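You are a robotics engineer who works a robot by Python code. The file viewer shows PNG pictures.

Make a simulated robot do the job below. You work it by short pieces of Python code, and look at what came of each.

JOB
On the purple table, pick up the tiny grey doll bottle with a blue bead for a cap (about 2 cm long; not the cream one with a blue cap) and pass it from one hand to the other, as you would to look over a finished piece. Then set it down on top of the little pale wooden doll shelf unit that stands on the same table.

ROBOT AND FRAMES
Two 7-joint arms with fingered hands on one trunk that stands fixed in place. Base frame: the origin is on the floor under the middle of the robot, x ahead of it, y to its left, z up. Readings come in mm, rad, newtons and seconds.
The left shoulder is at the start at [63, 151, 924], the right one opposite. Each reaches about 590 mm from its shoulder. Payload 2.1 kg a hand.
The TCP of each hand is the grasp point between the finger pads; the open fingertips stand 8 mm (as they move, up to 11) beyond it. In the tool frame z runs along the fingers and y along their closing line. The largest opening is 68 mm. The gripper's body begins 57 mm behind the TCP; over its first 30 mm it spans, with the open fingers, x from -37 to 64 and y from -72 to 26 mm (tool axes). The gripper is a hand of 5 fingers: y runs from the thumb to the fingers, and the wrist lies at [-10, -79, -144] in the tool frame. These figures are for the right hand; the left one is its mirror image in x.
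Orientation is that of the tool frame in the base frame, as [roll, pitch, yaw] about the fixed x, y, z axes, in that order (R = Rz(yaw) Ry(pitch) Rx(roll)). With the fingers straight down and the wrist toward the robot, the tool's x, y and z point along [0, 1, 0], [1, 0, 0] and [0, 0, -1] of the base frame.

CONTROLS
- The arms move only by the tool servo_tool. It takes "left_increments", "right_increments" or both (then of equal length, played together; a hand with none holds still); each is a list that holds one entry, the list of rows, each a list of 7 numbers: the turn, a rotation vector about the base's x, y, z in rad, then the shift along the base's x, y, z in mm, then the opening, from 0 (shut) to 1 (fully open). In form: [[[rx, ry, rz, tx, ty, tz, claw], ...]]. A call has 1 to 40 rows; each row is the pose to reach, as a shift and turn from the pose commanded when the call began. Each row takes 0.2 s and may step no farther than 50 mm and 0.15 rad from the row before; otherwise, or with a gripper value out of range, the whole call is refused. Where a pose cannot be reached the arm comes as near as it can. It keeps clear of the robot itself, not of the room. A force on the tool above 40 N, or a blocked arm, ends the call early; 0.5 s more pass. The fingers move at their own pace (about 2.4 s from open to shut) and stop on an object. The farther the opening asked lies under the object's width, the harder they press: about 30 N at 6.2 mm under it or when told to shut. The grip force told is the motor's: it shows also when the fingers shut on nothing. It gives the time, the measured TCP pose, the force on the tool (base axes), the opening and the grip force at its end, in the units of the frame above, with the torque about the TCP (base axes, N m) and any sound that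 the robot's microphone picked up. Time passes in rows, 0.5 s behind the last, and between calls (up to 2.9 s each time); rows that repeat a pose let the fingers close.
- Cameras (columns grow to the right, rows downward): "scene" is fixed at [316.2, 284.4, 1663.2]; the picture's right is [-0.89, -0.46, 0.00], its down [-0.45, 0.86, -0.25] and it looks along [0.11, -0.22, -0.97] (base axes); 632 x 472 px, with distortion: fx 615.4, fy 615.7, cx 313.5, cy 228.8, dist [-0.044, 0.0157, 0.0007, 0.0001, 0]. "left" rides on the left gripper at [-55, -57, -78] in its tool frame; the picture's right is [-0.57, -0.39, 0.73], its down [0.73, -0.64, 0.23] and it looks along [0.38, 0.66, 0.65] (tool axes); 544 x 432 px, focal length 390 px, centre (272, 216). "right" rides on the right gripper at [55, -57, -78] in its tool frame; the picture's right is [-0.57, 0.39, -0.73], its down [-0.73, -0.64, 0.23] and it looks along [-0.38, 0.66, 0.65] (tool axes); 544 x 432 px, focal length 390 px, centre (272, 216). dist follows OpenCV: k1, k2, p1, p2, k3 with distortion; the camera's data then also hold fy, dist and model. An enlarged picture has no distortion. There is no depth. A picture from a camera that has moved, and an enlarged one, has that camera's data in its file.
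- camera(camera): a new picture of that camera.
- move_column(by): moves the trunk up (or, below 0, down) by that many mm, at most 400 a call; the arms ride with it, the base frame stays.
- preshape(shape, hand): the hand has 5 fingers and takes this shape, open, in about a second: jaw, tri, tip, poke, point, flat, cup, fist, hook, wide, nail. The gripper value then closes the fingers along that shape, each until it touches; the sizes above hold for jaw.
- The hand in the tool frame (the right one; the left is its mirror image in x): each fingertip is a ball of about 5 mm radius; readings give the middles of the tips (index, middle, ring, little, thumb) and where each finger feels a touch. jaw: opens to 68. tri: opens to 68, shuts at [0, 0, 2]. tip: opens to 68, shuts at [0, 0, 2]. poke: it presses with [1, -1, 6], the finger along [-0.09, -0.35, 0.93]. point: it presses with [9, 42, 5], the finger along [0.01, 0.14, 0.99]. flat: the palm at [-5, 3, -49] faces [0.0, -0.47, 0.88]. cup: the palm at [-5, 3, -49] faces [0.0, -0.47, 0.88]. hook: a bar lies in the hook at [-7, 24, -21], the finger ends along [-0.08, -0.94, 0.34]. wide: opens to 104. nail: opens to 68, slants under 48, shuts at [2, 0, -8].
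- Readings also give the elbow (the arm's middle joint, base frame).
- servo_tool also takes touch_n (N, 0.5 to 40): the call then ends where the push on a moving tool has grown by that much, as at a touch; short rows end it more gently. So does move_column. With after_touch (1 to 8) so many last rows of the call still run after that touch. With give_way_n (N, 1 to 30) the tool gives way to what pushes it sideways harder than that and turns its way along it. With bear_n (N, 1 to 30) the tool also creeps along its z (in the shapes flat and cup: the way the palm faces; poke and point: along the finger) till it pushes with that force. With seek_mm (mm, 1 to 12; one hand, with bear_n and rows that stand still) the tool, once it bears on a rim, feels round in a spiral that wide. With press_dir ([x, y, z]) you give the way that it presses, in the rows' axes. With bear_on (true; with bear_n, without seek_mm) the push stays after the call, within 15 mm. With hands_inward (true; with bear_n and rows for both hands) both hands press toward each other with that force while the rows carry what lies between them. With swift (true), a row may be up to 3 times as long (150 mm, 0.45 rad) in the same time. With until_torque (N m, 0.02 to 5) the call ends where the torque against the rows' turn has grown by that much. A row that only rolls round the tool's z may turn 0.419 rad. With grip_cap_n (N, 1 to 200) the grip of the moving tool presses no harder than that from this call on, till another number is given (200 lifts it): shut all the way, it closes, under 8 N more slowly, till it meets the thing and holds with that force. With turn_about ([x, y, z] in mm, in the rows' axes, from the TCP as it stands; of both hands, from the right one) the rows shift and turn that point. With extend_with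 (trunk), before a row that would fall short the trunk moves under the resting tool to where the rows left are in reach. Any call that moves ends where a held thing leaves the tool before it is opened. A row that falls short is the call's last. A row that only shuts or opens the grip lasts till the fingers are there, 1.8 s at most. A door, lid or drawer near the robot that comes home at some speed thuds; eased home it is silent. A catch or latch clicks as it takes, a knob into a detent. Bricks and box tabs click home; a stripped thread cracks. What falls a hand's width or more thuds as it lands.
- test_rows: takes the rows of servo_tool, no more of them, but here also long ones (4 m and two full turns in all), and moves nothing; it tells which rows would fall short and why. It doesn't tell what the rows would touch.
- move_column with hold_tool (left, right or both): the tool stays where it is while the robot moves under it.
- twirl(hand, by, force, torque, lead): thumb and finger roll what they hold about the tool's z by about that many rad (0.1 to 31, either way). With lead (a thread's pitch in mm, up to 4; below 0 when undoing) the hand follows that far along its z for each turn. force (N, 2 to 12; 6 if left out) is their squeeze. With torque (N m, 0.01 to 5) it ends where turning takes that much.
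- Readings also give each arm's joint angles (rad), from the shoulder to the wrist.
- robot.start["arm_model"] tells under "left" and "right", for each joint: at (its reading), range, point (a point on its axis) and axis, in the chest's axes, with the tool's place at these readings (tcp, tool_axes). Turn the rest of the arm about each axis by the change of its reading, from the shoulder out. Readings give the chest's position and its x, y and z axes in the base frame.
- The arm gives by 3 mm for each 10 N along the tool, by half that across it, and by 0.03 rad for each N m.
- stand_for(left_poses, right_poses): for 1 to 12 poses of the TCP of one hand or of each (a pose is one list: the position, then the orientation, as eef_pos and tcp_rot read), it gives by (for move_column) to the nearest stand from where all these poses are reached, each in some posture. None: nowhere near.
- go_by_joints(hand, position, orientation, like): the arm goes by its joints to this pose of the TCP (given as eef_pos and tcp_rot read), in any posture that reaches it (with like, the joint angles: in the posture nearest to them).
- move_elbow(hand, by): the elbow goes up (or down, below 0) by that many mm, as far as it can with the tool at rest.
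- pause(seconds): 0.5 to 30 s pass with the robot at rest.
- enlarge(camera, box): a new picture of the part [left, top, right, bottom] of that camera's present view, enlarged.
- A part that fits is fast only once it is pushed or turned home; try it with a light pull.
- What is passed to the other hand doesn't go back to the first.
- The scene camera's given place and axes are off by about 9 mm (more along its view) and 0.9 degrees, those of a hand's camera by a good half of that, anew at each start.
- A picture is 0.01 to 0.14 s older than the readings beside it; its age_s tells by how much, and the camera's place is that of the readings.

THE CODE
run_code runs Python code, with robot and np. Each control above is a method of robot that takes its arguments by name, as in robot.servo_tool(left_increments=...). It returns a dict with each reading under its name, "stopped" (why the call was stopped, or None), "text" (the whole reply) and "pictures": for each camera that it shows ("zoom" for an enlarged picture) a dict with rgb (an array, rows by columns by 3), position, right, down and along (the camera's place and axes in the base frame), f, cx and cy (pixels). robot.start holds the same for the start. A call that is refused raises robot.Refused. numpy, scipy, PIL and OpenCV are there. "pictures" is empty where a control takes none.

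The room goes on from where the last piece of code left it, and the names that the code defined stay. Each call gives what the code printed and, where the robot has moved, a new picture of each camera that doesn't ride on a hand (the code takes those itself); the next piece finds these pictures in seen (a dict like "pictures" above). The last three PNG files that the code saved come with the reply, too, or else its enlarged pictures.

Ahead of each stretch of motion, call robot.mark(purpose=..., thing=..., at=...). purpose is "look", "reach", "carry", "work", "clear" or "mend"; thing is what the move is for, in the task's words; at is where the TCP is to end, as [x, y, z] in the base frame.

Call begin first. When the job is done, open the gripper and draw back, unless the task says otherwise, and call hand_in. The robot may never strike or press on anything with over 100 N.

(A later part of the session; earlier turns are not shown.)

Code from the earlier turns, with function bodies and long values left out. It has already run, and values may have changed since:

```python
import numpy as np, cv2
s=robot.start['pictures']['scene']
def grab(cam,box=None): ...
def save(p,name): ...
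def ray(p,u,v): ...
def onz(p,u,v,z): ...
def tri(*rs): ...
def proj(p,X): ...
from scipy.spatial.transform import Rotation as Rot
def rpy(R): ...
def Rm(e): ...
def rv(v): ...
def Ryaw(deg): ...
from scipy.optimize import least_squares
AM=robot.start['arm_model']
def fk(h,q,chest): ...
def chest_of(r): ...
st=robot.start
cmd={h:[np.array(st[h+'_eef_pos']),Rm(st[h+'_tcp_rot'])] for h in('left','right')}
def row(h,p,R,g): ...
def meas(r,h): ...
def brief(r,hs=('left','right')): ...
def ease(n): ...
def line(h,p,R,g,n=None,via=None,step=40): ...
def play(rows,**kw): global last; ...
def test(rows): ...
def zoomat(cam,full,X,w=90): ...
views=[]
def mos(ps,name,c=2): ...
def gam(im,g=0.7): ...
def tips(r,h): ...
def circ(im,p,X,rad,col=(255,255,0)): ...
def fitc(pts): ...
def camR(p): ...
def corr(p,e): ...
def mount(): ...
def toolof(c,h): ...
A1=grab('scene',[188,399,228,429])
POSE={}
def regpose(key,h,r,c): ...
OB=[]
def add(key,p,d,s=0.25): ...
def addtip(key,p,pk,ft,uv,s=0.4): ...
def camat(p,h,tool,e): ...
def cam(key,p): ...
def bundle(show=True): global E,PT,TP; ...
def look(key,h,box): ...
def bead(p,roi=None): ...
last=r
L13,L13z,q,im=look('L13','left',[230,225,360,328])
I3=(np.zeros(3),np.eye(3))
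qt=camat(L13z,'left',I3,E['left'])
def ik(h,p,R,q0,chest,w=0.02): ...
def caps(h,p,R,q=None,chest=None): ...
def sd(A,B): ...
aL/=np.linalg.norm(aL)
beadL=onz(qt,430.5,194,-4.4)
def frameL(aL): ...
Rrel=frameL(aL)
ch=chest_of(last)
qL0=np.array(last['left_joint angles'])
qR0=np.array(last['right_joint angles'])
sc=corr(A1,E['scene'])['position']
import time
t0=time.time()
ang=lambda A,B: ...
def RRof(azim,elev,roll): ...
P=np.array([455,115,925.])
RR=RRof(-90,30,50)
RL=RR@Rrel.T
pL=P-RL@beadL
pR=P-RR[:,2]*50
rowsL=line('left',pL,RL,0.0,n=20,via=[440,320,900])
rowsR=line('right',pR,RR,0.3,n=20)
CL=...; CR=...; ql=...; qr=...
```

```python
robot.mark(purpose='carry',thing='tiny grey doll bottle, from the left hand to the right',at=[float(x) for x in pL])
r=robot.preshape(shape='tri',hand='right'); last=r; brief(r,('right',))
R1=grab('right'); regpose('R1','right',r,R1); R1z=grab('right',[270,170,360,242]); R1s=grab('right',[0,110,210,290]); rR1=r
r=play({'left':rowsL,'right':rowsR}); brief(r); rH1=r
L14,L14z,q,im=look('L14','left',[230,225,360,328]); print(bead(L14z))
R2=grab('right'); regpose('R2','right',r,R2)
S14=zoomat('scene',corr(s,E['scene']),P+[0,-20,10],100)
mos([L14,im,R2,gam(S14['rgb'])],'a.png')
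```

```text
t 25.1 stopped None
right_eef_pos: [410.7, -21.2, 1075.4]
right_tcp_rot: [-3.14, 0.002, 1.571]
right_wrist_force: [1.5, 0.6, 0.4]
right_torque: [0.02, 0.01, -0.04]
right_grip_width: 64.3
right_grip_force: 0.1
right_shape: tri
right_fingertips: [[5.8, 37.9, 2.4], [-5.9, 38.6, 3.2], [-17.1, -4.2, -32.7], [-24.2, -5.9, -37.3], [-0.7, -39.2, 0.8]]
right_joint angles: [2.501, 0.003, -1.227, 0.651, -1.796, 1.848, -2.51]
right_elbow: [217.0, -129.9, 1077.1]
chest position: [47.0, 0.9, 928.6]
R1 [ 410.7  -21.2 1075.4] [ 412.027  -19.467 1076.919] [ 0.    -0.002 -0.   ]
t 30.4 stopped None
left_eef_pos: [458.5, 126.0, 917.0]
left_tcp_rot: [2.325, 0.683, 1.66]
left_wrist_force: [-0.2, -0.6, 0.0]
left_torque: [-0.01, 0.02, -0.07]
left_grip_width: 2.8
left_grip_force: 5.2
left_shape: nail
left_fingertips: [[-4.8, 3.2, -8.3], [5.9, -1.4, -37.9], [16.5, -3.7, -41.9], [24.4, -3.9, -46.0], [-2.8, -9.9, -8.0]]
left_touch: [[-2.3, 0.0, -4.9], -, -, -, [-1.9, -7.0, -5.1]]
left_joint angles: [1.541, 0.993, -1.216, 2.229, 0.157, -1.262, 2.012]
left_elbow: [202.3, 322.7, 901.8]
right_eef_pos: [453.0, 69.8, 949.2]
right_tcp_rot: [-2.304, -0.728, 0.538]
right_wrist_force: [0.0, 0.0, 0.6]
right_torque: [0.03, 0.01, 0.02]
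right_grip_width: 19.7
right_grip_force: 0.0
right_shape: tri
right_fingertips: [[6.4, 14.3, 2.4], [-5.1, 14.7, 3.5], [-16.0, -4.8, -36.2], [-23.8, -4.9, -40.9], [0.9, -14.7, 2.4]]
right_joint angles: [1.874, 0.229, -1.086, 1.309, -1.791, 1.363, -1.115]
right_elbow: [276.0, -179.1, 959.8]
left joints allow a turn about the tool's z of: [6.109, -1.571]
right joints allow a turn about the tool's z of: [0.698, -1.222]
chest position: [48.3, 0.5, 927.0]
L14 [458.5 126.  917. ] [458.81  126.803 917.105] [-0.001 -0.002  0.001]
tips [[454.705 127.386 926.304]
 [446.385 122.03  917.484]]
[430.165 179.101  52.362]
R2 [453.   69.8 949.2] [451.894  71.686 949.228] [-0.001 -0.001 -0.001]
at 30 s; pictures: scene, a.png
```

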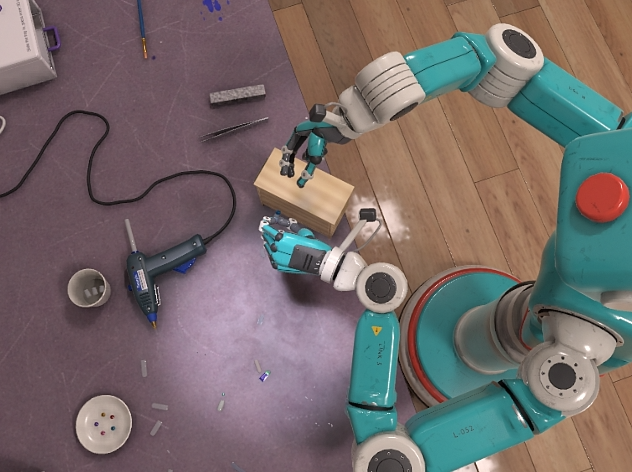

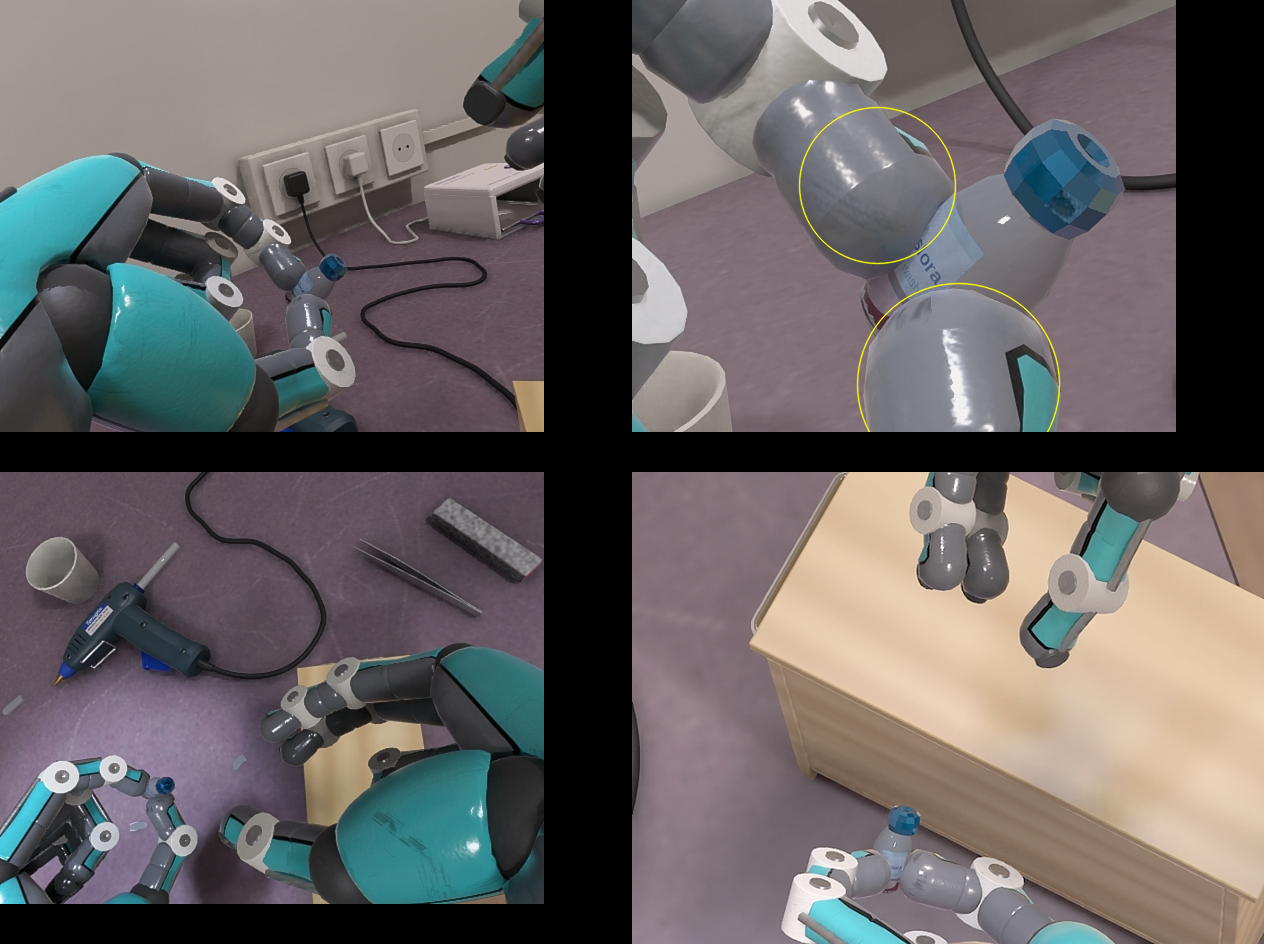

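```python
Ha=grab('scene',[268,203,308,233]); Hb=grab('scene',[272,160,312,190])
Hc=grab('right',[110,280,200,352]); Hd=grab('right',[245,225,335,297]); He=grab('right',[200,315,290,387]); Hf=grab('left',[454,75,544,180])
Hg=grab('right',[280,50,500,225])
mos([gam(Ha['rgb']),gam(Hb['rgb'])],'a.png'); mos([gam(x['rgb']) for x in(Hc,Hd,He,Hf)],'b.png'); mos([Hg,gam(R1z['rgb']),R1s],'c.png')
```

```text
at 30 s; pictures: a.png, b.png, c.png
```

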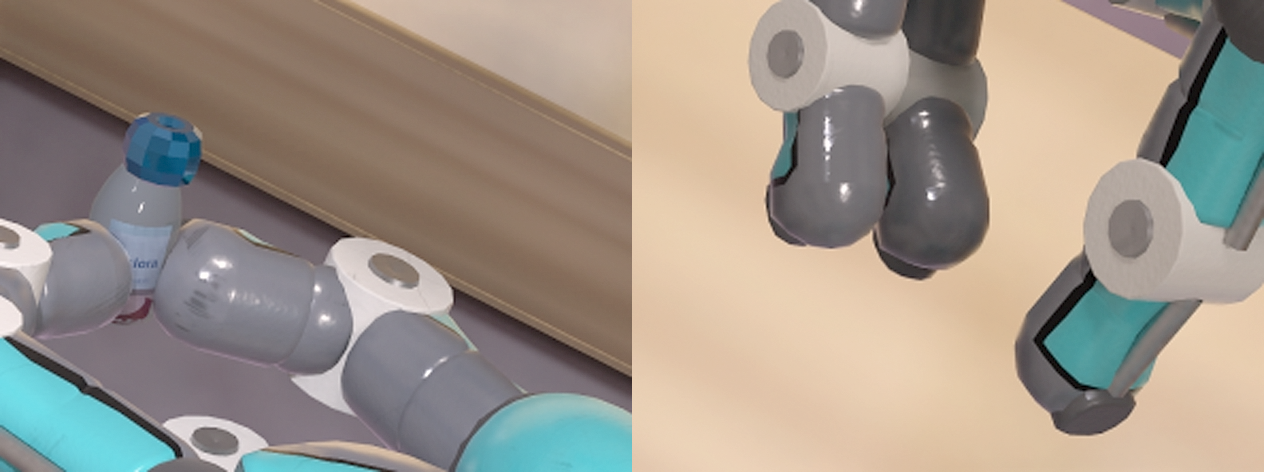

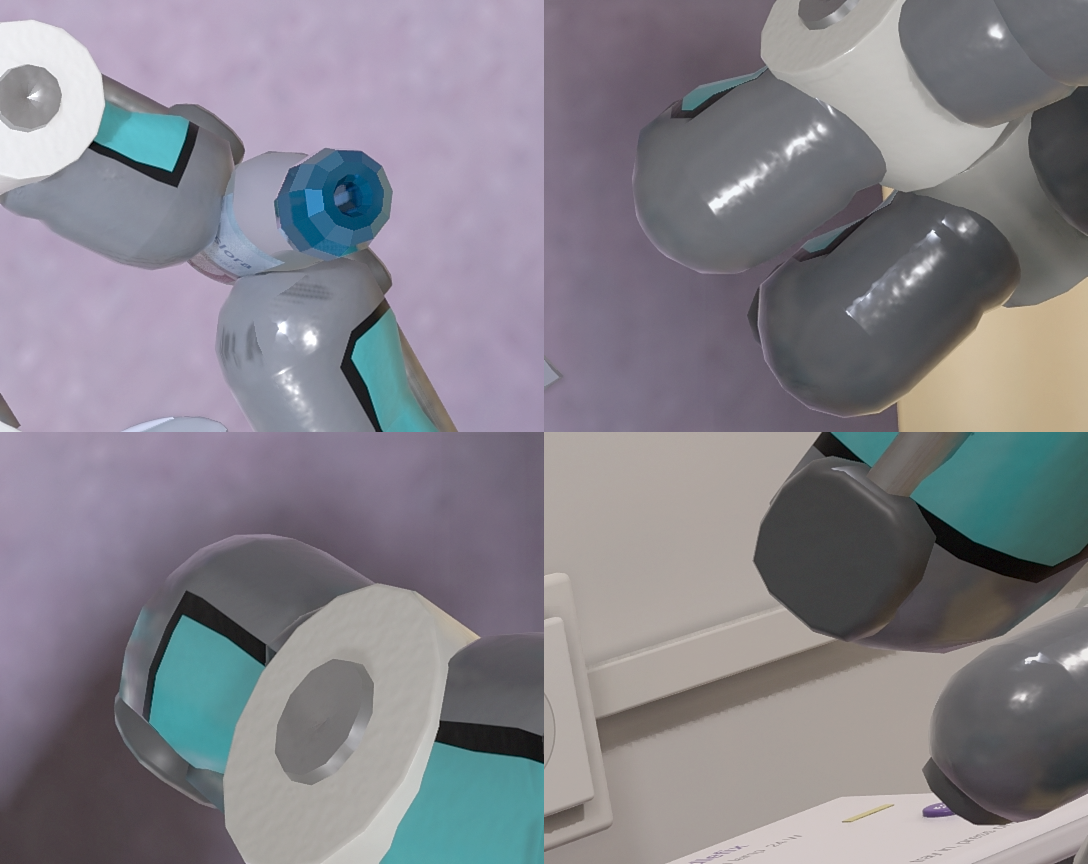

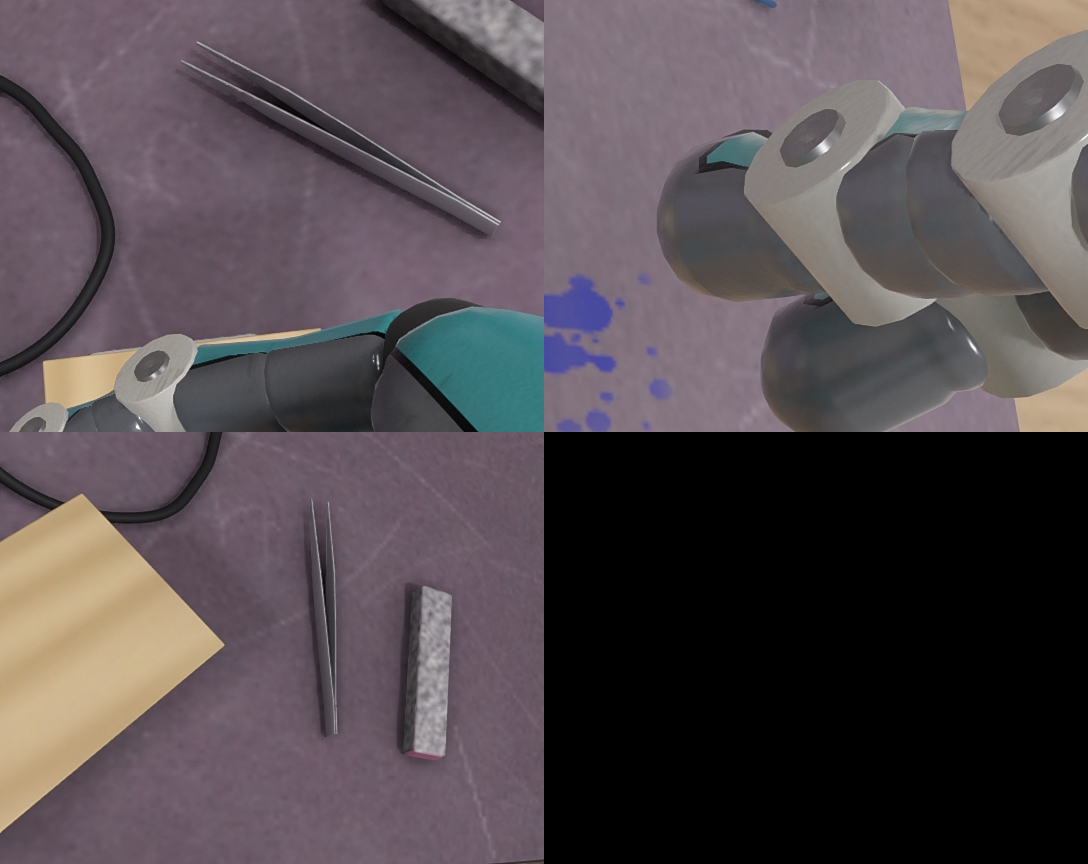

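```python
fl=rH1['left_fingertips']; fr=rH1['right_fingertips']
add('scene',Ha,dict(hb=(163,149),hole=(171,125)),0.15); add('R2',Hc,dict(hb=(334,204),hole=(350,196)),0.15); add('L14',L14z,dict(hb=(432,179),hole=(461,152)),0.15)
addtip('scene',Ha,'L14',fl[4],(218,285),0.6); addtip('scene',Ha,'L14',fl[0],(77,277),0.6)
addtip('R2',Hc,'L14',fl[4],(308,338),0.6); addtip('R2',Hc,'L14',fl[0],(152,193),0.6)
addtip('scene',Hb,'R2',fr[0],(194,193)); addtip('scene',Hb,'R2',fr[1],(302,215)); addtip('scene',Hb,'R2',fr[4],(450,352))
addtip('R2',Hd,'R2',fr[0],(182,181)); addtip('R2',Hd,'R2',fr[1],(303,327)); addtip('R2',He,'R2',fr[4],(264,243)); addtip('L14',Hf,'R2',fr[1],(473,296))
f1=rR1['right_fingertips']; addtip('R1',R1z,'R1',f1[0],(198,217),0.5); addtip('R1',R1z,'R1',f1[1],(298,369),0.5)
add('R2',Hg,dict(tw1=(197,43),tw2=(181,61),tw3=(499,223),sh2=(43,361),sh1=(320,328)),0.3)
add('R1',R1s,dict(tw1=(328,70),tw2=(311.5,67),tw3=(336,301),sh1=(225,213),sh2=(82,61)),0.4)
s_=bundle()
print('axis from hole',(PT['hole']-PT['hb']),np.linalg.norm(PT['hole']-PT['hb']))
for k in('L14','R2'): print(k,TP[k][1].T@(PT['hb']-TP[k][0]))
for n,a_,p_,b_ in [('idx',(194,193),Hd,(182,181)),('mid',(302,215),Hd,(303,327)),('thumb',(450,352),He,(264,243))]:
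    X,e=tri(ray(cam('scene',Hb),*a_),ray(cam('R2',p_),*b_)); print(n,TP['R2'][1].T@(X-TP['R2'][0]),e)
```

```text
cost 182.6270336039173 maxres 8.537527830100293
scene [ 0.006  0.004  0.018 -3.74  -1.405 -4.203] [0.003 0.004 0.002 2.841 2.749 2.397]
left [ 0.007 -0.006  0.016 -4.56   0.547 -0.03 ] [0.003 0.002 0.003 0.326 0.415 0.679]
right [ 0.008 -0.002 -0.005 -3.402 -1.752  6.182] [0.003 0.003 0.003 0.463 0.432 0.699]
L0 [-0.001 -0.     0.001  0.086 -0.054  0.001] [ 302.96   284.364 1003.773]
L1 [-0.001 -0.     0.002  0.195 -0.041 -0.112] [ 303.376  284.445 1003.156]
L2 [ 0.002 -0.     0.004 -0.081  0.451  0.281] [477.235 380.644 835.069]
L3 [-0.001 -0.     0.001 -0.06  -0.008 -0.205] [497.624 380.184 774.664]
R0 [ 0.005  0.004  0.003 -0.693  1.14  -0.358] [ 411.002  -18.848 1076.813]
L4 [-0. -0.  0. -0. -0.  0.] [436.98  393.81  771.468]
L5 [-0.  0. -0.  0.  0.  0.] [438.923 392.365 757.824]
L6 [-0.  0. -0.  0. -0.  0.] [439.312 391.12  759.799]
L7 [-0.  0. -0.  0. -0. -0.] [439.363 391.118 759.797]
L8 [-0. -0.  0.  0. -0. -0.] [439.511 389.985 771.869]
L9 [-0.  0.  0. -0.  0. -0.] [437.065 388.418 760.668]
L10 [-0. -0.  0. -0. -0.  0.] [438.843 390.646 748.132]
L11 [-0. -0.  0.  0.  0.  0.] [436.549 389.253 746.997]
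L12 [-0. -0.  0. -0. -0. -0.] [436.193 390.423 770.815]
L13 [-0.  0.  0. -0.  0.  0.] [436.313 390.394 770.666]
R1 [ 0.003  0.001  0.001 -0.441  1.234 -0.102] [ 410.922  -19.1   1076.057]
L14 [ 0.012 -0.    -0.005  0.626 -1.291 -2.198] [459.281 125.111 914.855]
R2 [-0.009 -0.001  0.001  0.331 -1.441  2.667] [452.778  69.302 951.881]
bead [513.066 379.319 754.645] [0.51  0.689 1.275]
bl [549.697 463.242 757.764] [0.603 0.965 1.264]
dot1 [494.927 317.015 749.221] [0.623 0.606 1.508]
dot2 [483.474 314.283 749.377] [0.613 0.595 1.507]
green [432.467 352.331 750.822] [0.562 0.664 1.384]
hb [455.083 114.029 923.47 ] [0.413 0.406 0.49 ]
hole [455.312 112.134 924.852] [0.413 0.406 0.488]
pi [559.597 475.424 757.86 ] [0.647 1.012 1.292]
pu [574.176 469.195 757.64 ] [0.695 1.022 1.329]
re [558.904 450.472 757.507] [0.626 0.956 1.302]
sh1 [517.997  12.557 846.795] [0.979 0.713 2.167]
sh2 [519.339  73.777 845.603] [0.759 0.56  1.568]
tw1 [657.657  23.285 757.063] [1.669 0.957 2.503]
tw2 [652.163  29.323 756.134] [1.629 0.936 2.487]
tw3 [570.202 -54.493 766.399] [1.541 1.299 3.301]
ye [572.024 453.668 757.452] [0.682 0.985 1.336]
axis from hole [ 0.229 -1.895  1.382] 2.356750196049837
L14 [-13.73   -3.424  -3.799]
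R2 [ 0.039  2.899 52.958]
idx [ 4.544 16.672  3.928] [0.14521574254560432, 0.14521574254573444]
mid [-6.365 16.543  3.748] [0.1850180423870772, 0.1850180423869344]
thumb [ -1.469 -13.286   3.218] [0.15260485271134525, 0.15260485271126728]
at 30 s; pictures: none, as the robot has not moved
```

```python
def resid(th=0.5):
    for c,p,k,uv,sg in OB:
        X=PT[k] if isinstance(k,str) else TP[k[0]][0]+TP[k[0]][1]@k[1]; q=cam(c,p); d=(X-q['position'])@q['along']; e=(proj(q,X)-uv)*d/p['f']
        if np.abs(e).max()>th: print(c,k,e)
resid()
for r_,k in [(st,'R0'),(rR1,'R1'),(rH1,'R2'),(st,'L0'),(views[1]['r'],'L2'),(views[2]['r'],'L3'),(views[3]['r'],'L4'),(rH1,'L14')]:
    h=POSE[k][0]; p,R,pts=fk(h,r_[h+'_joint angles'],chest_of(r_)); print(k,POSE[k][1]-p,R.T@(POSE[k][1]-p),Rot.from_matrix(POSE[k][2]@R.T).as_rotvec())
```

```text
L2 ('L2', array([ 0.2, 17.1,  3.2])) [0.179 0.913]
L2 ('L2', array([  0.5, -16.9,   1.5])) [-1.103 -1.234]
L3 ('L3', array([ 0.3, 14.2,  2.9])) [0.349 0.673]
L3 ('L3', array([ -0.6, -16. ,   2.1])) [ 0.335 -1.162]
scene sh2 [ 0.029 -0.637]
R0 sh1 [-0.642 -0.262]
R0 sh2 [-0.507 -0.143]
scene ('L14', array([-4.8,  3.2, -8.3])) [ 1.393 -0.363]
R2 ('L14', array([-2.8, -9.9, -8. ])) [-0.585  0.564]
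R2 ('L14', array([-4.8,  3.2, -8.3])) [-0.19   1.145]
scene ('R2', array([ 6.4, 14.3,  2.4])) [ 0.461 -0.646]
scene ('R2', array([  0.9, -14.7,   2.4])) [-0.895 -0.517]
R2 ('R2', array([ 6.4, 14.3,  2.4])) [-0.853 -0.042]
R2 ('R2', array([-5.1, 14.7,  3.5])) [-1.093  0.659]
R2 ('R2', array([  0.9, -14.7,   2.4])) [-1.4   -0.057]
L14 ('R2', array([-5.1, 14.7,  3.5])) [3.415 2.75 ]
R2 sh1 [ 0.579 -0.068]
R1 sh2 [-0.558 -0.148]
R0 [ 6.111  2.055 -0.548] [2.057 6.108 0.573] [-0.004  0.005  0.001]
R1 [ 6.168  2.894 -2.44 ] [2.898 6.157 2.462] [-0.002  0.006  0.001]
R2 [ 3.768  2.833 -0.468] [3.176 2.247 2.703] [-0.001  0.004  0.001]
L0 [ 5.038  0.989 -1.467] [0.98  5.035 1.483] [-0.003  0.005  0.001]
L2 [ 5.308  2.179 -5.537] [-2.8    2.126  7.157] [-0.001  0.006 -0.002]
L3 [ 4.016  2.011 -3.788] [-2.281  1.973  5.043] [-0.     0.006 -0.002]
L4 [ 3.949  3.366 -4.018] [-2.84   3.339  4.884] [-0.001  0.004 -0.001]
L14 [ 3.356  1.789 -1.097] [1.851 2.443 2.506] [-0.002  0.006 -0.002]
at 30 s; pictures: none, as the robot has not moved
```

```python
OB=[o for o in OB if not (o[0]=='L14' and not isinstance(o[2],str))]
s_=bundle(False); print(s_.cost); resid()
print(E); print({k:PT[k] for k in('hb','hole','sh1','sh2','tw1','tw3','dot1','bead')})
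q=cam('L14',Hf)
for i in(0,1,4): print(i,proj(q,TP['R2'][0]+TP['R2'][1]@fr[i]))
for k in('L14','R2'): print(k,TP[k][0]-POSE[k][1],TP[k][1].T@(PT['hb']-TP[k][0]))
print({k:v for k,v in Hf.items() if k!='rgb'})
```

```text
28.264171478386437
L2 ('L2', array([  0.5, -16.9,   1.5])) [-0.787 -0.191]
L3 ('L3', array([ -0.6, -16. ,   2.1])) [ 0.619 -0.193]
scene ('L14', array([-2.8, -9.9, -8. ])) [-0.513 -0.091]
scene ('L14', array([-4.8,  3.2, -8.3])) [ 0.663 -0.691]
R2 ('L14', array([-4.8,  3.2, -8.3])) [-0.031  0.52 ]
scene ('R2', array([ 6.4, 14.3,  2.4])) [ 0.755 -0.384]
scene ('R2', array([-5.1, 14.7,  3.5])) [0.232 0.582]
scene ('R2', array([  0.9, -14.7,   2.4])) [-0.622 -0.145]
R2 ('R2', array([  0.9, -14.7,   2.4])) [-0.103 -1.077]
{'scene': array([ 0.   , -0.001,  0.013, -0.061, -4.333,  0.704]), 'left': array([ 0.001, -0.002,  0.004, -4.742,  0.921,  5.526]), 'right': array([ 0.005, -0.01 ,  0.003, -3.29 , -2.622,  1.488])}
{'hb': array([454.072, 115.75 , 925.984]), 'hole': array([454.296, 113.907, 927.327]), 'sh1': array([517.526,  14.733, 844.635]), 'sh2': array([518.316,  76.679, 845.896]), 'tw1': array([657.604,  26.247, 755.106]), 'tw3': array([571.646, -53.527, 758.58 ]), 'dot1': array([493.664, 318.399, 748.785]), 'bead': array([512.336, 380.875, 751.907])}
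0 [508.199 268.759]
1 [654.495 441.824]
4 [419.664  64.728]
L14 [0.332 0.243 0.063] [-13.673  -3.8    -4.487]
R2 [-0.102 -0.552  0.061] [ 3.128 -0.383 51.099]
{'position': array([366.5,  83.3, 961.2]), 'right': array([ 0.347, -0.904, -0.25 ]), 'down': array([-0.287,  0.152, -0.946]), 'along': array([ 0.893,  0.4  , -0.207]), 'f': 1604.6, 'cx': -575.1, 'cy': 580.1, 'age_s': 0.091}
at 30 s; pictures: none, as the robot has not moved
```

```python
addtip('L14',Hf,'R2',fr[0],(473,296)); addtip('L14',Hf,'R2',fr[4],(401,95),0.6)
s_=bundle(False); print(s_.cost); resid()
print(E); print({k:PT[k] for k in('hb','hole','sh1','sh2','tw1','tw3','dot1','bead')})
for k in('L14','R2'): print(k,TP[k][0]-POSE[k][1],TP[k][1].T@(PT['hb']-TP[k][0]))
for n,a_,p_,b_,c_ in [('idx',(194,193),Hd,(182,181),(473,296)),('mid',(302,215),Hd,(303,327),None),('thumb',(450,352),He,(264,243),(401,95))]:
    rs=[ray(cam('scene',Hb),*a_),ray(cam('R2',p_),*b_)]+([ray(cam('L14',Hf),*c_)] if c_ else [])
    X,e=tri(*rs); print(n,TP['R2'][1].T@(X-TP['R2'][0]),e)
PROF=[(0,3.5),(0.8,4.15),(9.2,4.15),(13.0,2.6),(15.6,3.4),(18.2,1.7)]
def drawb(im,q,B,a):
    u=np.cross(a,[0.3,0.2,1]); u/=np.linalg.norm(u); v=np.cross(a,u)
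    for s0,r0 in PROF:
        pts=np.array([proj(q,B+a*(s0-15.6)+r0*(u*np.cos(t)+v*np.sin(t))) for t in np.linspace(0,2*np.pi,40)])
        cv2.polylines(im,[np.round(pts).astype(np.int32)],True,(255,255,0),1,cv2.LINE_AA)
    return im
aH=PT['hole']-PT['hb']; aH/=np.linalg.norm(aH); print(aH,TP['L14'][1].T@aH,TP['R2'][1].T@aH)
mos([drawb(gam(p['rgb']).copy(),cam(k,p),PT['hb'],aH) for k,p in[('scene',Ha),('R2',Hc),('L14',L14z)]],'a.png')
```

```text
32.6639490213085
L2 ('L2', array([ 0.2, 17.1,  3.2])) [0.091 0.541]
L2 ('L2', array([  0.5, -16.9,   1.5])) [-0.869 -0.442]
L3 ('L3', array([ -0.6, -16. ,   2.1])) [ 0.553 -0.417]
scene ('L14', array([-4.8,  3.2, -8.3])) [ 0.767 -0.613]
R2 ('L14', array([-4.8,  3.2, -8.3])) [-0.042  0.638]
scene ('R2', array([ 6.4, 14.3,  2.4])) [ 0.644 -0.218]
scene ('R2', array([-5.1, 14.7,  3.5])) [0.147 0.742]
scene ('R2', array([  0.9, -14.7,   2.4])) [-0.688  0.022]
R2 ('R2', array([  0.9, -14.7,   2.4])) [-0.089 -1.092]
L14 ('R2', array([ 6.4, 14.3,  2.4])) [ 0.612 -0.351]
{'scene': array([ 0.001, -0.002,  0.014,  0.741, -4.51 ,  2.443]), 'left': array([ 0.002, -0.003,  0.004, -4.885,  0.703,  3.731]), 'right': array([ 0.006, -0.01 ,  0.003, -3.328, -2.569,  1.423])}
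{'hb': array([454.141, 115.591, 926.296]), 'hole': array([454.365, 113.735, 927.66 ]), 'sh1': array([517.578,  14.787, 844.867]), 'sh2': array([518.307,  76.659, 846.28 ]), 'tw1': array([657.414,  26.297, 755.755]), 'tw3': array([571.741, -53.438, 758.836]), 'dot1': array([493.944, 317.743, 749.821]), 'bead': array([512.431, 380.079, 753.438])}
L14 [0.281 0.084 0.319] [-13.721  -3.686  -4.411]
R2 [-0.019 -0.495 -0.053] [ 3.328 -0.543 50.699]
idx [ 6.525 14.691  2.87 ] [0.17447334193465885, 0.29772314626456425, 0.16211719357386783]
mid [-4.698 14.842  2.822] [0.019293492113026597, 0.01929349211308006]
thumb [  0.414 -15.385   2.138] [0.20838172978047184, 0.20256772418551952, 0.0897482867968141]
[ 0.096 -0.802  0.589] [-0.998 -0.021  0.054] [ 0.145  0.005 -0.989]
at 30 s; pictures: a.png
```

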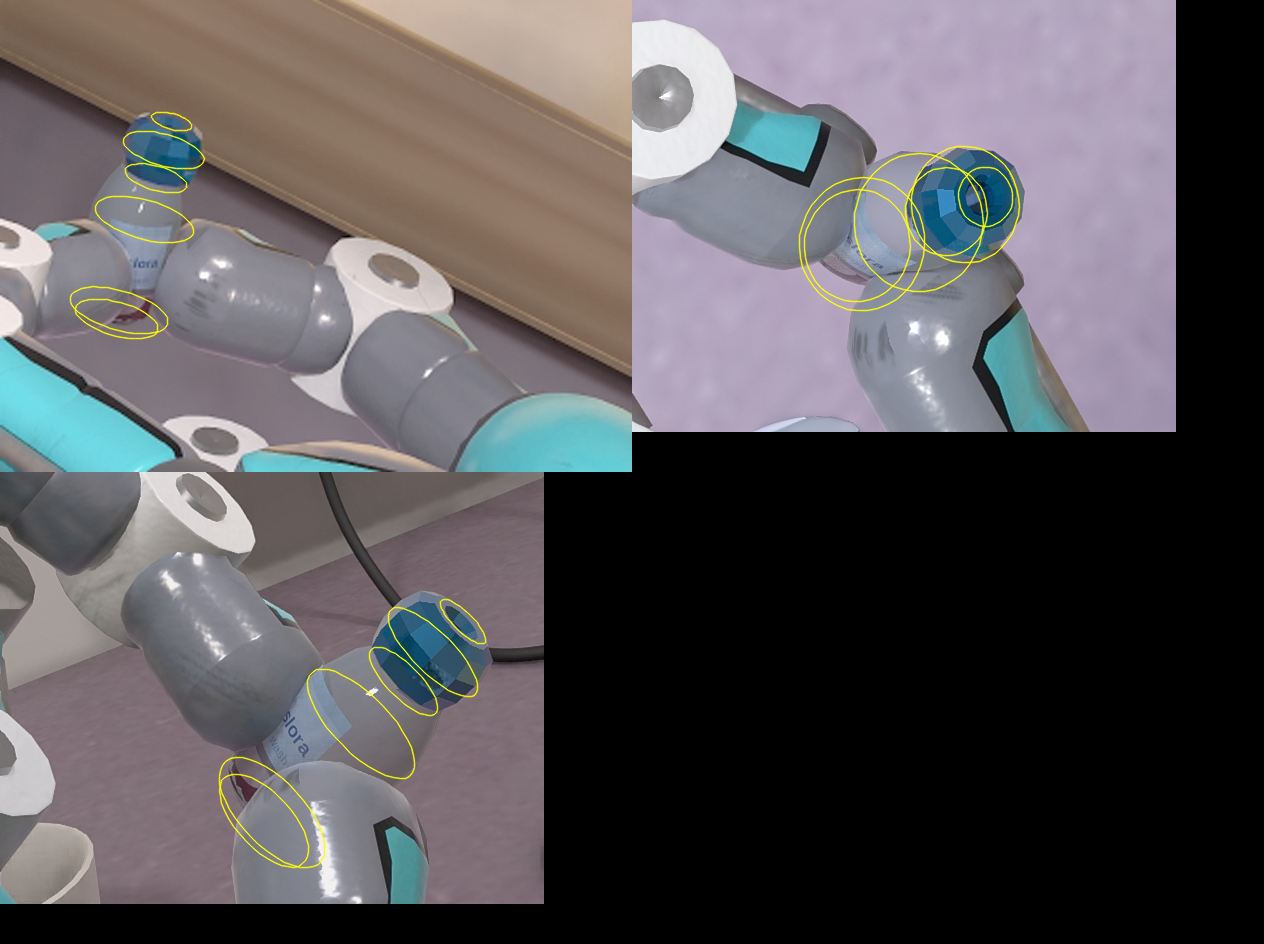

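```python
pt,Rt=TP['R2']
zR=-aH; yR=Rt[:,1]-zR*(Rt[:,1]@zR); yR/=np.linalg.norm(yR); Rg=np.array([np.cross(yR,zR),yR,zR]).T
print('y_R in left tool',TP['L14'][1].T@yR)
want=np.array([0.9,0.7,0.7]); pg=PT['hb']-Rg@want
robot.mark(purpose='reach',thing='tiny grey doll bottle held in the left hand',at=[float(x) for x in pg])
p0,R_=cmd['right']
rows=line('right',p0+(pg-pt)-3*zR,Rg@Rt.T@R_,0.3,n=7)
r=play({'right':rows}); brief(r); rH2=r
def trio(kl,kr):
    fl_=grab('left'); regpose(kl,'left',last,fl_); fr_=grab('right'); regpose(kr,'right',last,fr_)
    return grab('scene',[262,195,302,225]),grab('left',[270,195,410,306]),grab('right',[195,235,335,346])
Ja,Jb,Jc=trio('L15','R3')
mos([gam(Ja['rgb'])],'a.png',1); mos([gam(Jb['rgb']),gam(Jc['rgb'])],'b.png')
```

```text
y_R in left tool [0.054 0.015 0.998]
t 32.2 stopped None
left_eef_pos: [458.6, 126.2, 917.0]
left_tcp_rot: [2.325, 0.683, 1.66]
left_wrist_force: [-0.6, -0.5, 0.2]
left_torque: [-0.01, -0.01, -0.02]
left_grip_width: 2.7
left_grip_force: 4.9
left_shape: nail
left_fingertips: [[-4.8, 3.2, -8.3], [5.9, -1.4, -37.9], [16.5, -3.7, -41.9], [24.4, -3.9, -46.0], [-1.6, -9.5, -8.0]]
left_touch: [[-2.4, -0.1, -5.6], -, -, -, [-2.0, -7.0, -6.2]]
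left_joint angles: [1.541, 0.991, -1.216, 2.229, 0.157, -1.264, 2.012]
left_elbow: [200.6, 320.6, 902.6]
right_eef_pos: [455.8, 113.0, 926.7]
right_tcp_rot: [-2.381, -0.62, 0.673]
right_wrist_force: [-0.8, -0.3, -0.4]
right_torque: [0.01, -0.06, 0.05]
right_grip_width: 19.7
right_grip_force: 0.1
right_shape: tri
right_fingertips: [[6.4, 14.3, 2.4], [-5.1, 14.7, 3.5], [-16.0, -4.8, -36.2], [-23.8, -4.9, -40.9], [0.9, -14.7, 2.4]]
right_joint angles: [1.922, -0.01, -1.14, 0.984, -1.763, 1.386, -1.288]
right_elbow: [276.6, -127.3, 970.3]
right joints allow a turn about the tool's z of: [0.175, -1.396]
chest position: [48.3, 1.0, 927.0]
L15 [458.6 126.2 917. ] [458.903 126.909 917.097] [-0.001 -0.002  0.001]
R3 [455.8 113.  926.7] [453.391 113.97  927.894] [-0.001  0.001  0.   ]
at 32 s; pictures: scene, a.png, b.png
```

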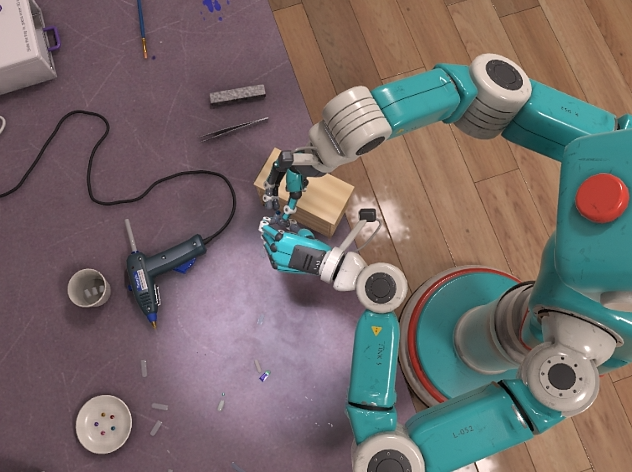

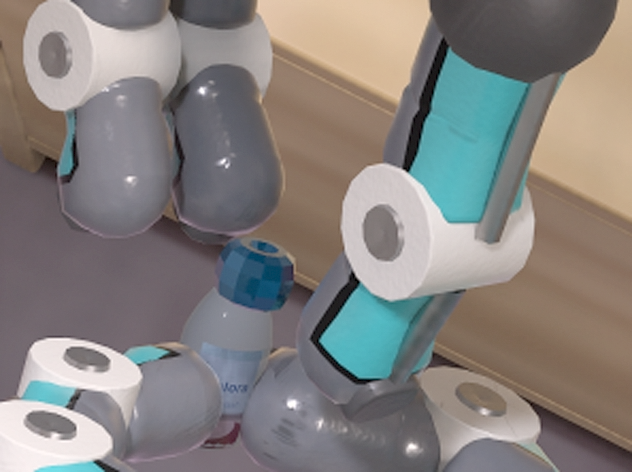

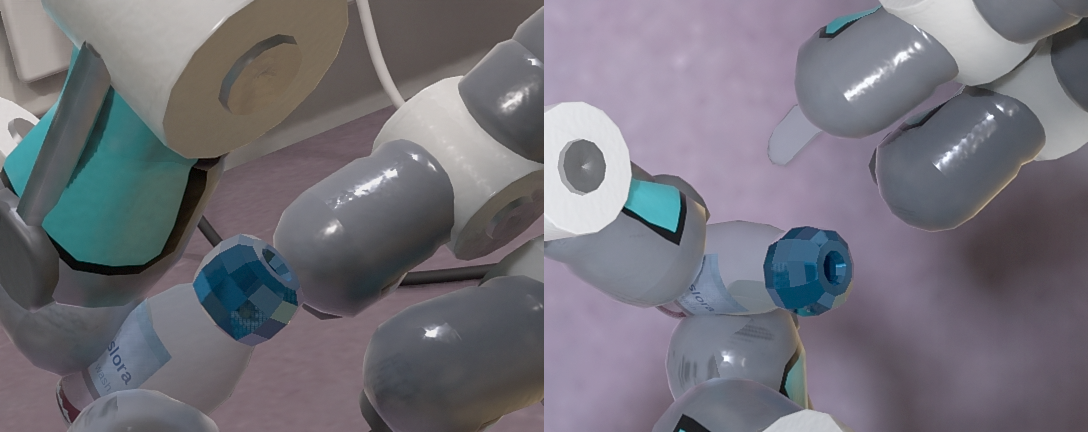

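```python
fr=rH2['right_fingertips']
add('scene',Ja,dict(hb2=(256,274),hole2=(264,248)),0.15); add('L15',Jb,dict(hb2=(247,290),hole2=(275,265)),0.15); add('R3',Jc,dict(hb2=(264,271),hole2=(291,267)),0.15)
FT=[(6.5,14.6,2.7),(-4.8,14.8,3.0),None,None,(0.5,-15.2,2.2)]
TO={0:[('scene',Ja,(115,182)),('L15',Jb,(342,244)),('R3',Jc,(311,77))],1:[('scene',Ja,(229,181)),('L15',Jb,(437,378)),('R3',Jc,(389,172))],4:[('scene',Ja,(364,340)),('L15',Jb,(108,207)),('R3',Jc,(191,468))]}
for i,L in TO.items():
    for k,p,uv in L: addtip(k,p,'R3',FT[i],uv,0.4)
s_=bundle(False); print(s_.cost); resid(0.7); print(E)
pt,Rt=TP['R3']
for k in('L15','R3'): print(k,TP[k][0]-POSE[k][1],TP[k][1].T@(PT['hb2']-TP[k][0]))
for i,L in TO.items():
    X,e=tri(*[ray(cam(k,p),*uv) for k,p,uv in L]); print(i,Rt.T@(X-pt),np.round(e,2))
a2=PT['hole2']-PT['hb2']; a2/=np.linalg.norm(a2); print(Rt.T@a2)
for i in(0,4): print('left tip in right tool',Rt.T@(TP['L15'][0]+TP['L15'][1]@rH2['left_fingertips'][i]-pt))
mos([drawb(gam(p['rgb']).copy(),cam(k,p),PT['hb2'],a2) for k,p in[('scene',Ja),('R3',Jc),('L15',Jb)]],'a.png')
```

```text
40.13292143350304
L2 ('L2', array([  0.5, -16.9,   1.5])) [-0.834 -0.426]
scene ('L14', array([-4.8,  3.2, -8.3])) [ 0.89  -0.684]
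R2 ('L14', array([-4.8,  3.2, -8.3])) [-0.026  0.73 ]
scene ('R2', array([-5.1, 14.7,  3.5])) [0.197 0.706]
R2 ('R2', array([  0.9, -14.7,   2.4])) [-0.029 -1.116]
L14 ('R2', array([ 6.4, 14.3,  2.4])) [ 0.717 -0.349]
{'scene': array([ 0.001, -0.001,  0.014, -0.312, -4.14 ,  3.09 ]), 'left': array([ 0.003, -0.003,  0.004, -4.858,  0.872,  4.085]), 'right': array([ 0.006, -0.01 ,  0.004, -3.327, -2.502,  1.47 ])}
L15 [ 0.105  0.227 -0.241] [-13.214  -3.783  -3.892]
R3 [-0.681 -1.128  0.347] [0.658 0.63  4.411]
0 [ 6.552 14.617  2.662] [0.23 0.16 0.13]
1 [-5.052 15.305  3.087] [0.   0.23 0.23]
4 [  0.573 -15.619   1.867] [0.2  0.22 0.08]
[-0.048  0.052 -0.997]
left tip in right tool [ 7.516 -3.235 13.188]
left tip in right tool [-5.245 -2.877 16.129]
at 32 s; pictures: a.png
```

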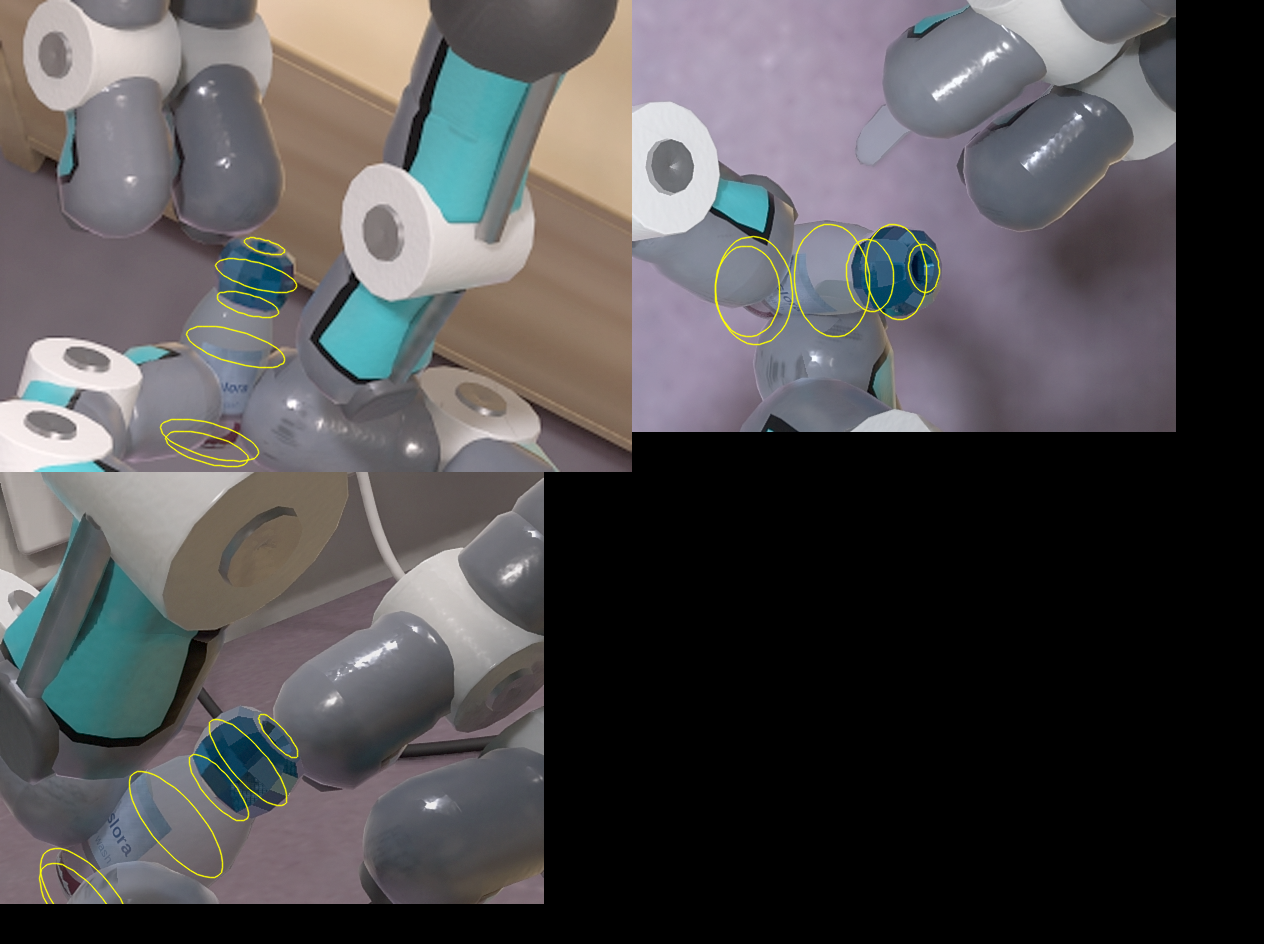

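```python
dv=Rt@np.array([-0.3,-0.2,3.7]); d=[0,0,0]+[float(x) for x in dv]
r=play({'right':[d+[0.25]]+[d+[0.0]]*3},grip_cap_n=2); brief(r); rH3=r
Ka,Kb,Kc=trio('L16','R4')
mos([gam(Ka['rgb'])],'a.png',1); mos([gam(Kb['rgb']),gam(Kc['rgb'])],'b.png')
```

```text
t 33.9 stopped None
left_eef_pos: [458.3, 126.2, 917.0]
left_tcp_rot: [2.325, 0.683, 1.66]
left_wrist_force: [-0.9, 0.2, 0.2]
left_mean force: [-0.74, 0.18, -0.37]
left_torque: [0.01, 0.02, 0.01]
left_grip_width: 2.7
left_grip_force: 5.3
left_shape: nail
left_fingertips: [[-4.8, 3.2, -8.3], [5.9, -1.4, -37.9], [16.5, -3.7, -41.9], [24.4, -3.9, -46.0], [-1.6, -9.5, -8.0]]
left_touch: [[-3.0, 0.1, -5.0], -, -, -, [-3.0, -6.8, -5.1]]
left_joint angles: [1.541, 0.993, -1.216, 2.231, 0.157, -1.264, 2.012]
left_elbow: [200.6, 320.6, 902.6]
right_eef_pos: [453.6, 115.6, 925.5]
right_tcp_rot: [-2.379, -0.623, 0.67]
right_wrist_force: [0.9, -0.9, 1.0]
right_mean force: [0.95, 0.18, 0.27]
right_torque: [-0.02, 0.01, -0.01]
right_grip_width: 0.0
right_grip_force: 1.7
right_shape: tri
right_fingertips: [[4.9, 2.2, 2.7], [-4.6, 5.4, 4.0], [-16.2, -4.6, -37.8], [-23.8, -4.8, -42.4], [0.8, -5.2, 3.1]]
right_touch: [[2.5, 2.2, 3.5], [-3.4, 4.1, 4.3], -, -, [-0.4, -1.5, 1.3]]
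right_joint angles: [1.92, -0.019, -1.143, 0.981, -1.766, 1.379, -1.281]
right_elbow: [277.3, -125.3, 969.2]
right joints allow a turn about the tool's z of: [0.175, -1.396]
chest position: [48.3, 1.0, 927.0]
L16 [458.3 126.2 917. ] [458.618 126.883 917.102] [-0.001 -0.002  0.001]
R4 [453.6 115.6 925.5] [453.579 117.421 925.701] [ 0.002 -0.001  0.   ]
at 34 s; pictures: scene, a.png, b.png
```

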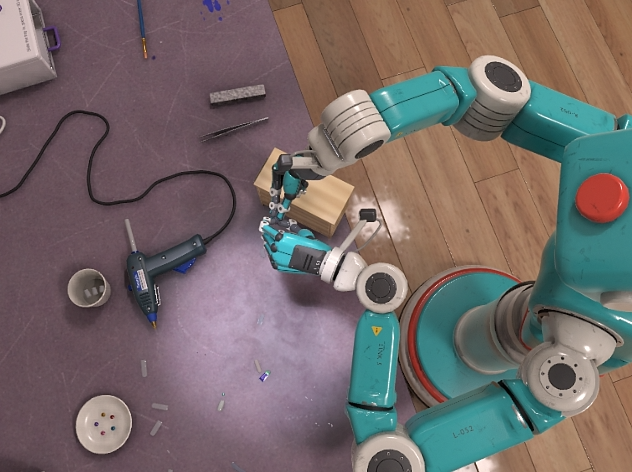

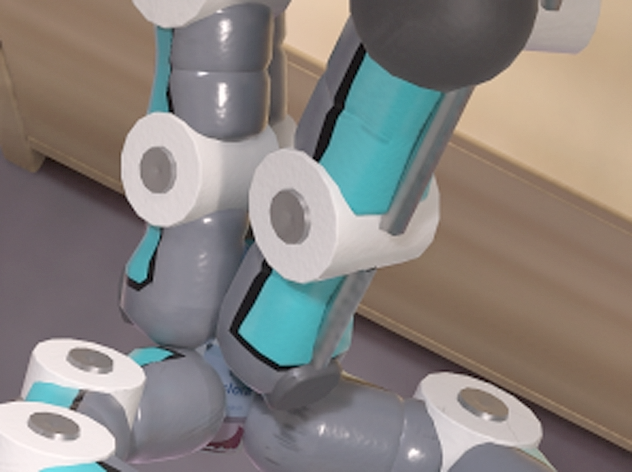

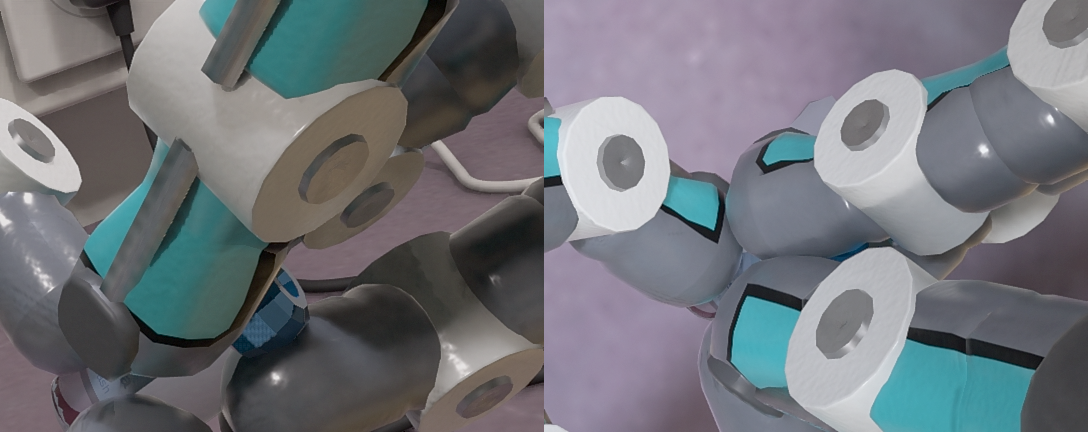

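```python
r=robot.pause(seconds=1.0); last=r; brief(r); rH4=r
Rr=meas(r,'right')[1]; print('force on right, tool axes',Rr.T@r['right_mean force'],-Rr.T@r['left_mean force'])
Ka,Kb,Kc=trio('L16','R4'); Kb=grab('left',[275,225,395,321]); Kc=grab('right',[215,260,315,340])
# carry over the fitted offsets
TP['L16']=(POSE['L16'][1]+TP['L15'][0]-POSE['L15'][1],TP['L15'][1]); TP['R4']=(pt+dv,Rt)
ims=[]
for k,p in[('scene',Ka),('L16',Kb),('R4',Kc)]:
    im=gam(p['rgb']).copy(); q=cam(k,p)
    for i,rad,col in[(0,4.7,(255,255,0)),(1,4.7,(255,0,0)),(4,5.6,(0,255,0))]: circ(im,q,TP['R4'][0]+TP['R4'][1]@r['right_fingertips'][i],rad,col)
    ims.append(im)
mos(ims,'a.png')
```

```text
t 34.9 stopped None
left_eef_pos: [458.4, 126.2, 917.0]
left_tcp_rot: [2.325, 0.683, 1.66]
left_wrist_force: [-0.5, 0.1, 0.1]
left_mean force: [-0.9, 0.14, -0.22]
left_torque: [-0.01, 0.01, 0.0]
left_grip_width: 2.7
left_grip_force: 4.5
left_shape: nail
left_fingertips: [[-4.8, 3.2, -8.3], [5.9, -1.4, -37.9], [16.5, -3.7, -41.9], [24.4, -3.9, -46.0], [-1.6, -9.5, -8.0]]
left_touch: [[-2.9, 0.2, -5.1], -, -, -, [-2.7, -6.3, -5.5]]
left_joint angles: [1.541, 0.993, -1.216, 2.231, 0.157, -1.264, 2.012]
left_elbow: [200.6, 320.6, 902.6]
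right_eef_pos: [453.5, 115.6, 925.5]
right_tcp_rot: [-2.379, -0.623, 0.67]
right_wrist_force: [0.4, -0.1, 0.3]
right_mean force: [0.93, -0.17, -0.16]
right_torque: [-0.02, 0.0, -0.02]
right_grip_width: 0.0
right_grip_force: 2.0
right_shape: tri
right_fingertips: [[5.5, 1.5, 3.3], [-4.6, 5.4, 4.0], [-15.7, -4.5, -38.8], [-23.8, -4.8, -42.4], [0.8, -5.2, 3.1]]
right_touch: [[3.1, 1.4, 3.3], [-2.7, 3.8, 4.1], -, -, [0.5, -1.1, 1.5]]
right_joint angles: [1.92, -0.019, -1.143, 0.983, -1.766, 1.381, -1.281]
right_elbow: [277.3, -125.3, 969.2]
chest position: [48.3, 1.0, 927.0]
force on right, tool axes [ 0.413  0.855 -0.134] [ 0.631  0.609 -0.33 ]
L16 [458.4 126.2 917. ] [458.71  126.902 917.104] [-0.001 -0.002  0.001]
R4 [453.5 115.6 925.5] [453.46  117.407 925.699] [ 0.002 -0.001 -0.   ]
at 35 s; pictures: scene, a.png
```

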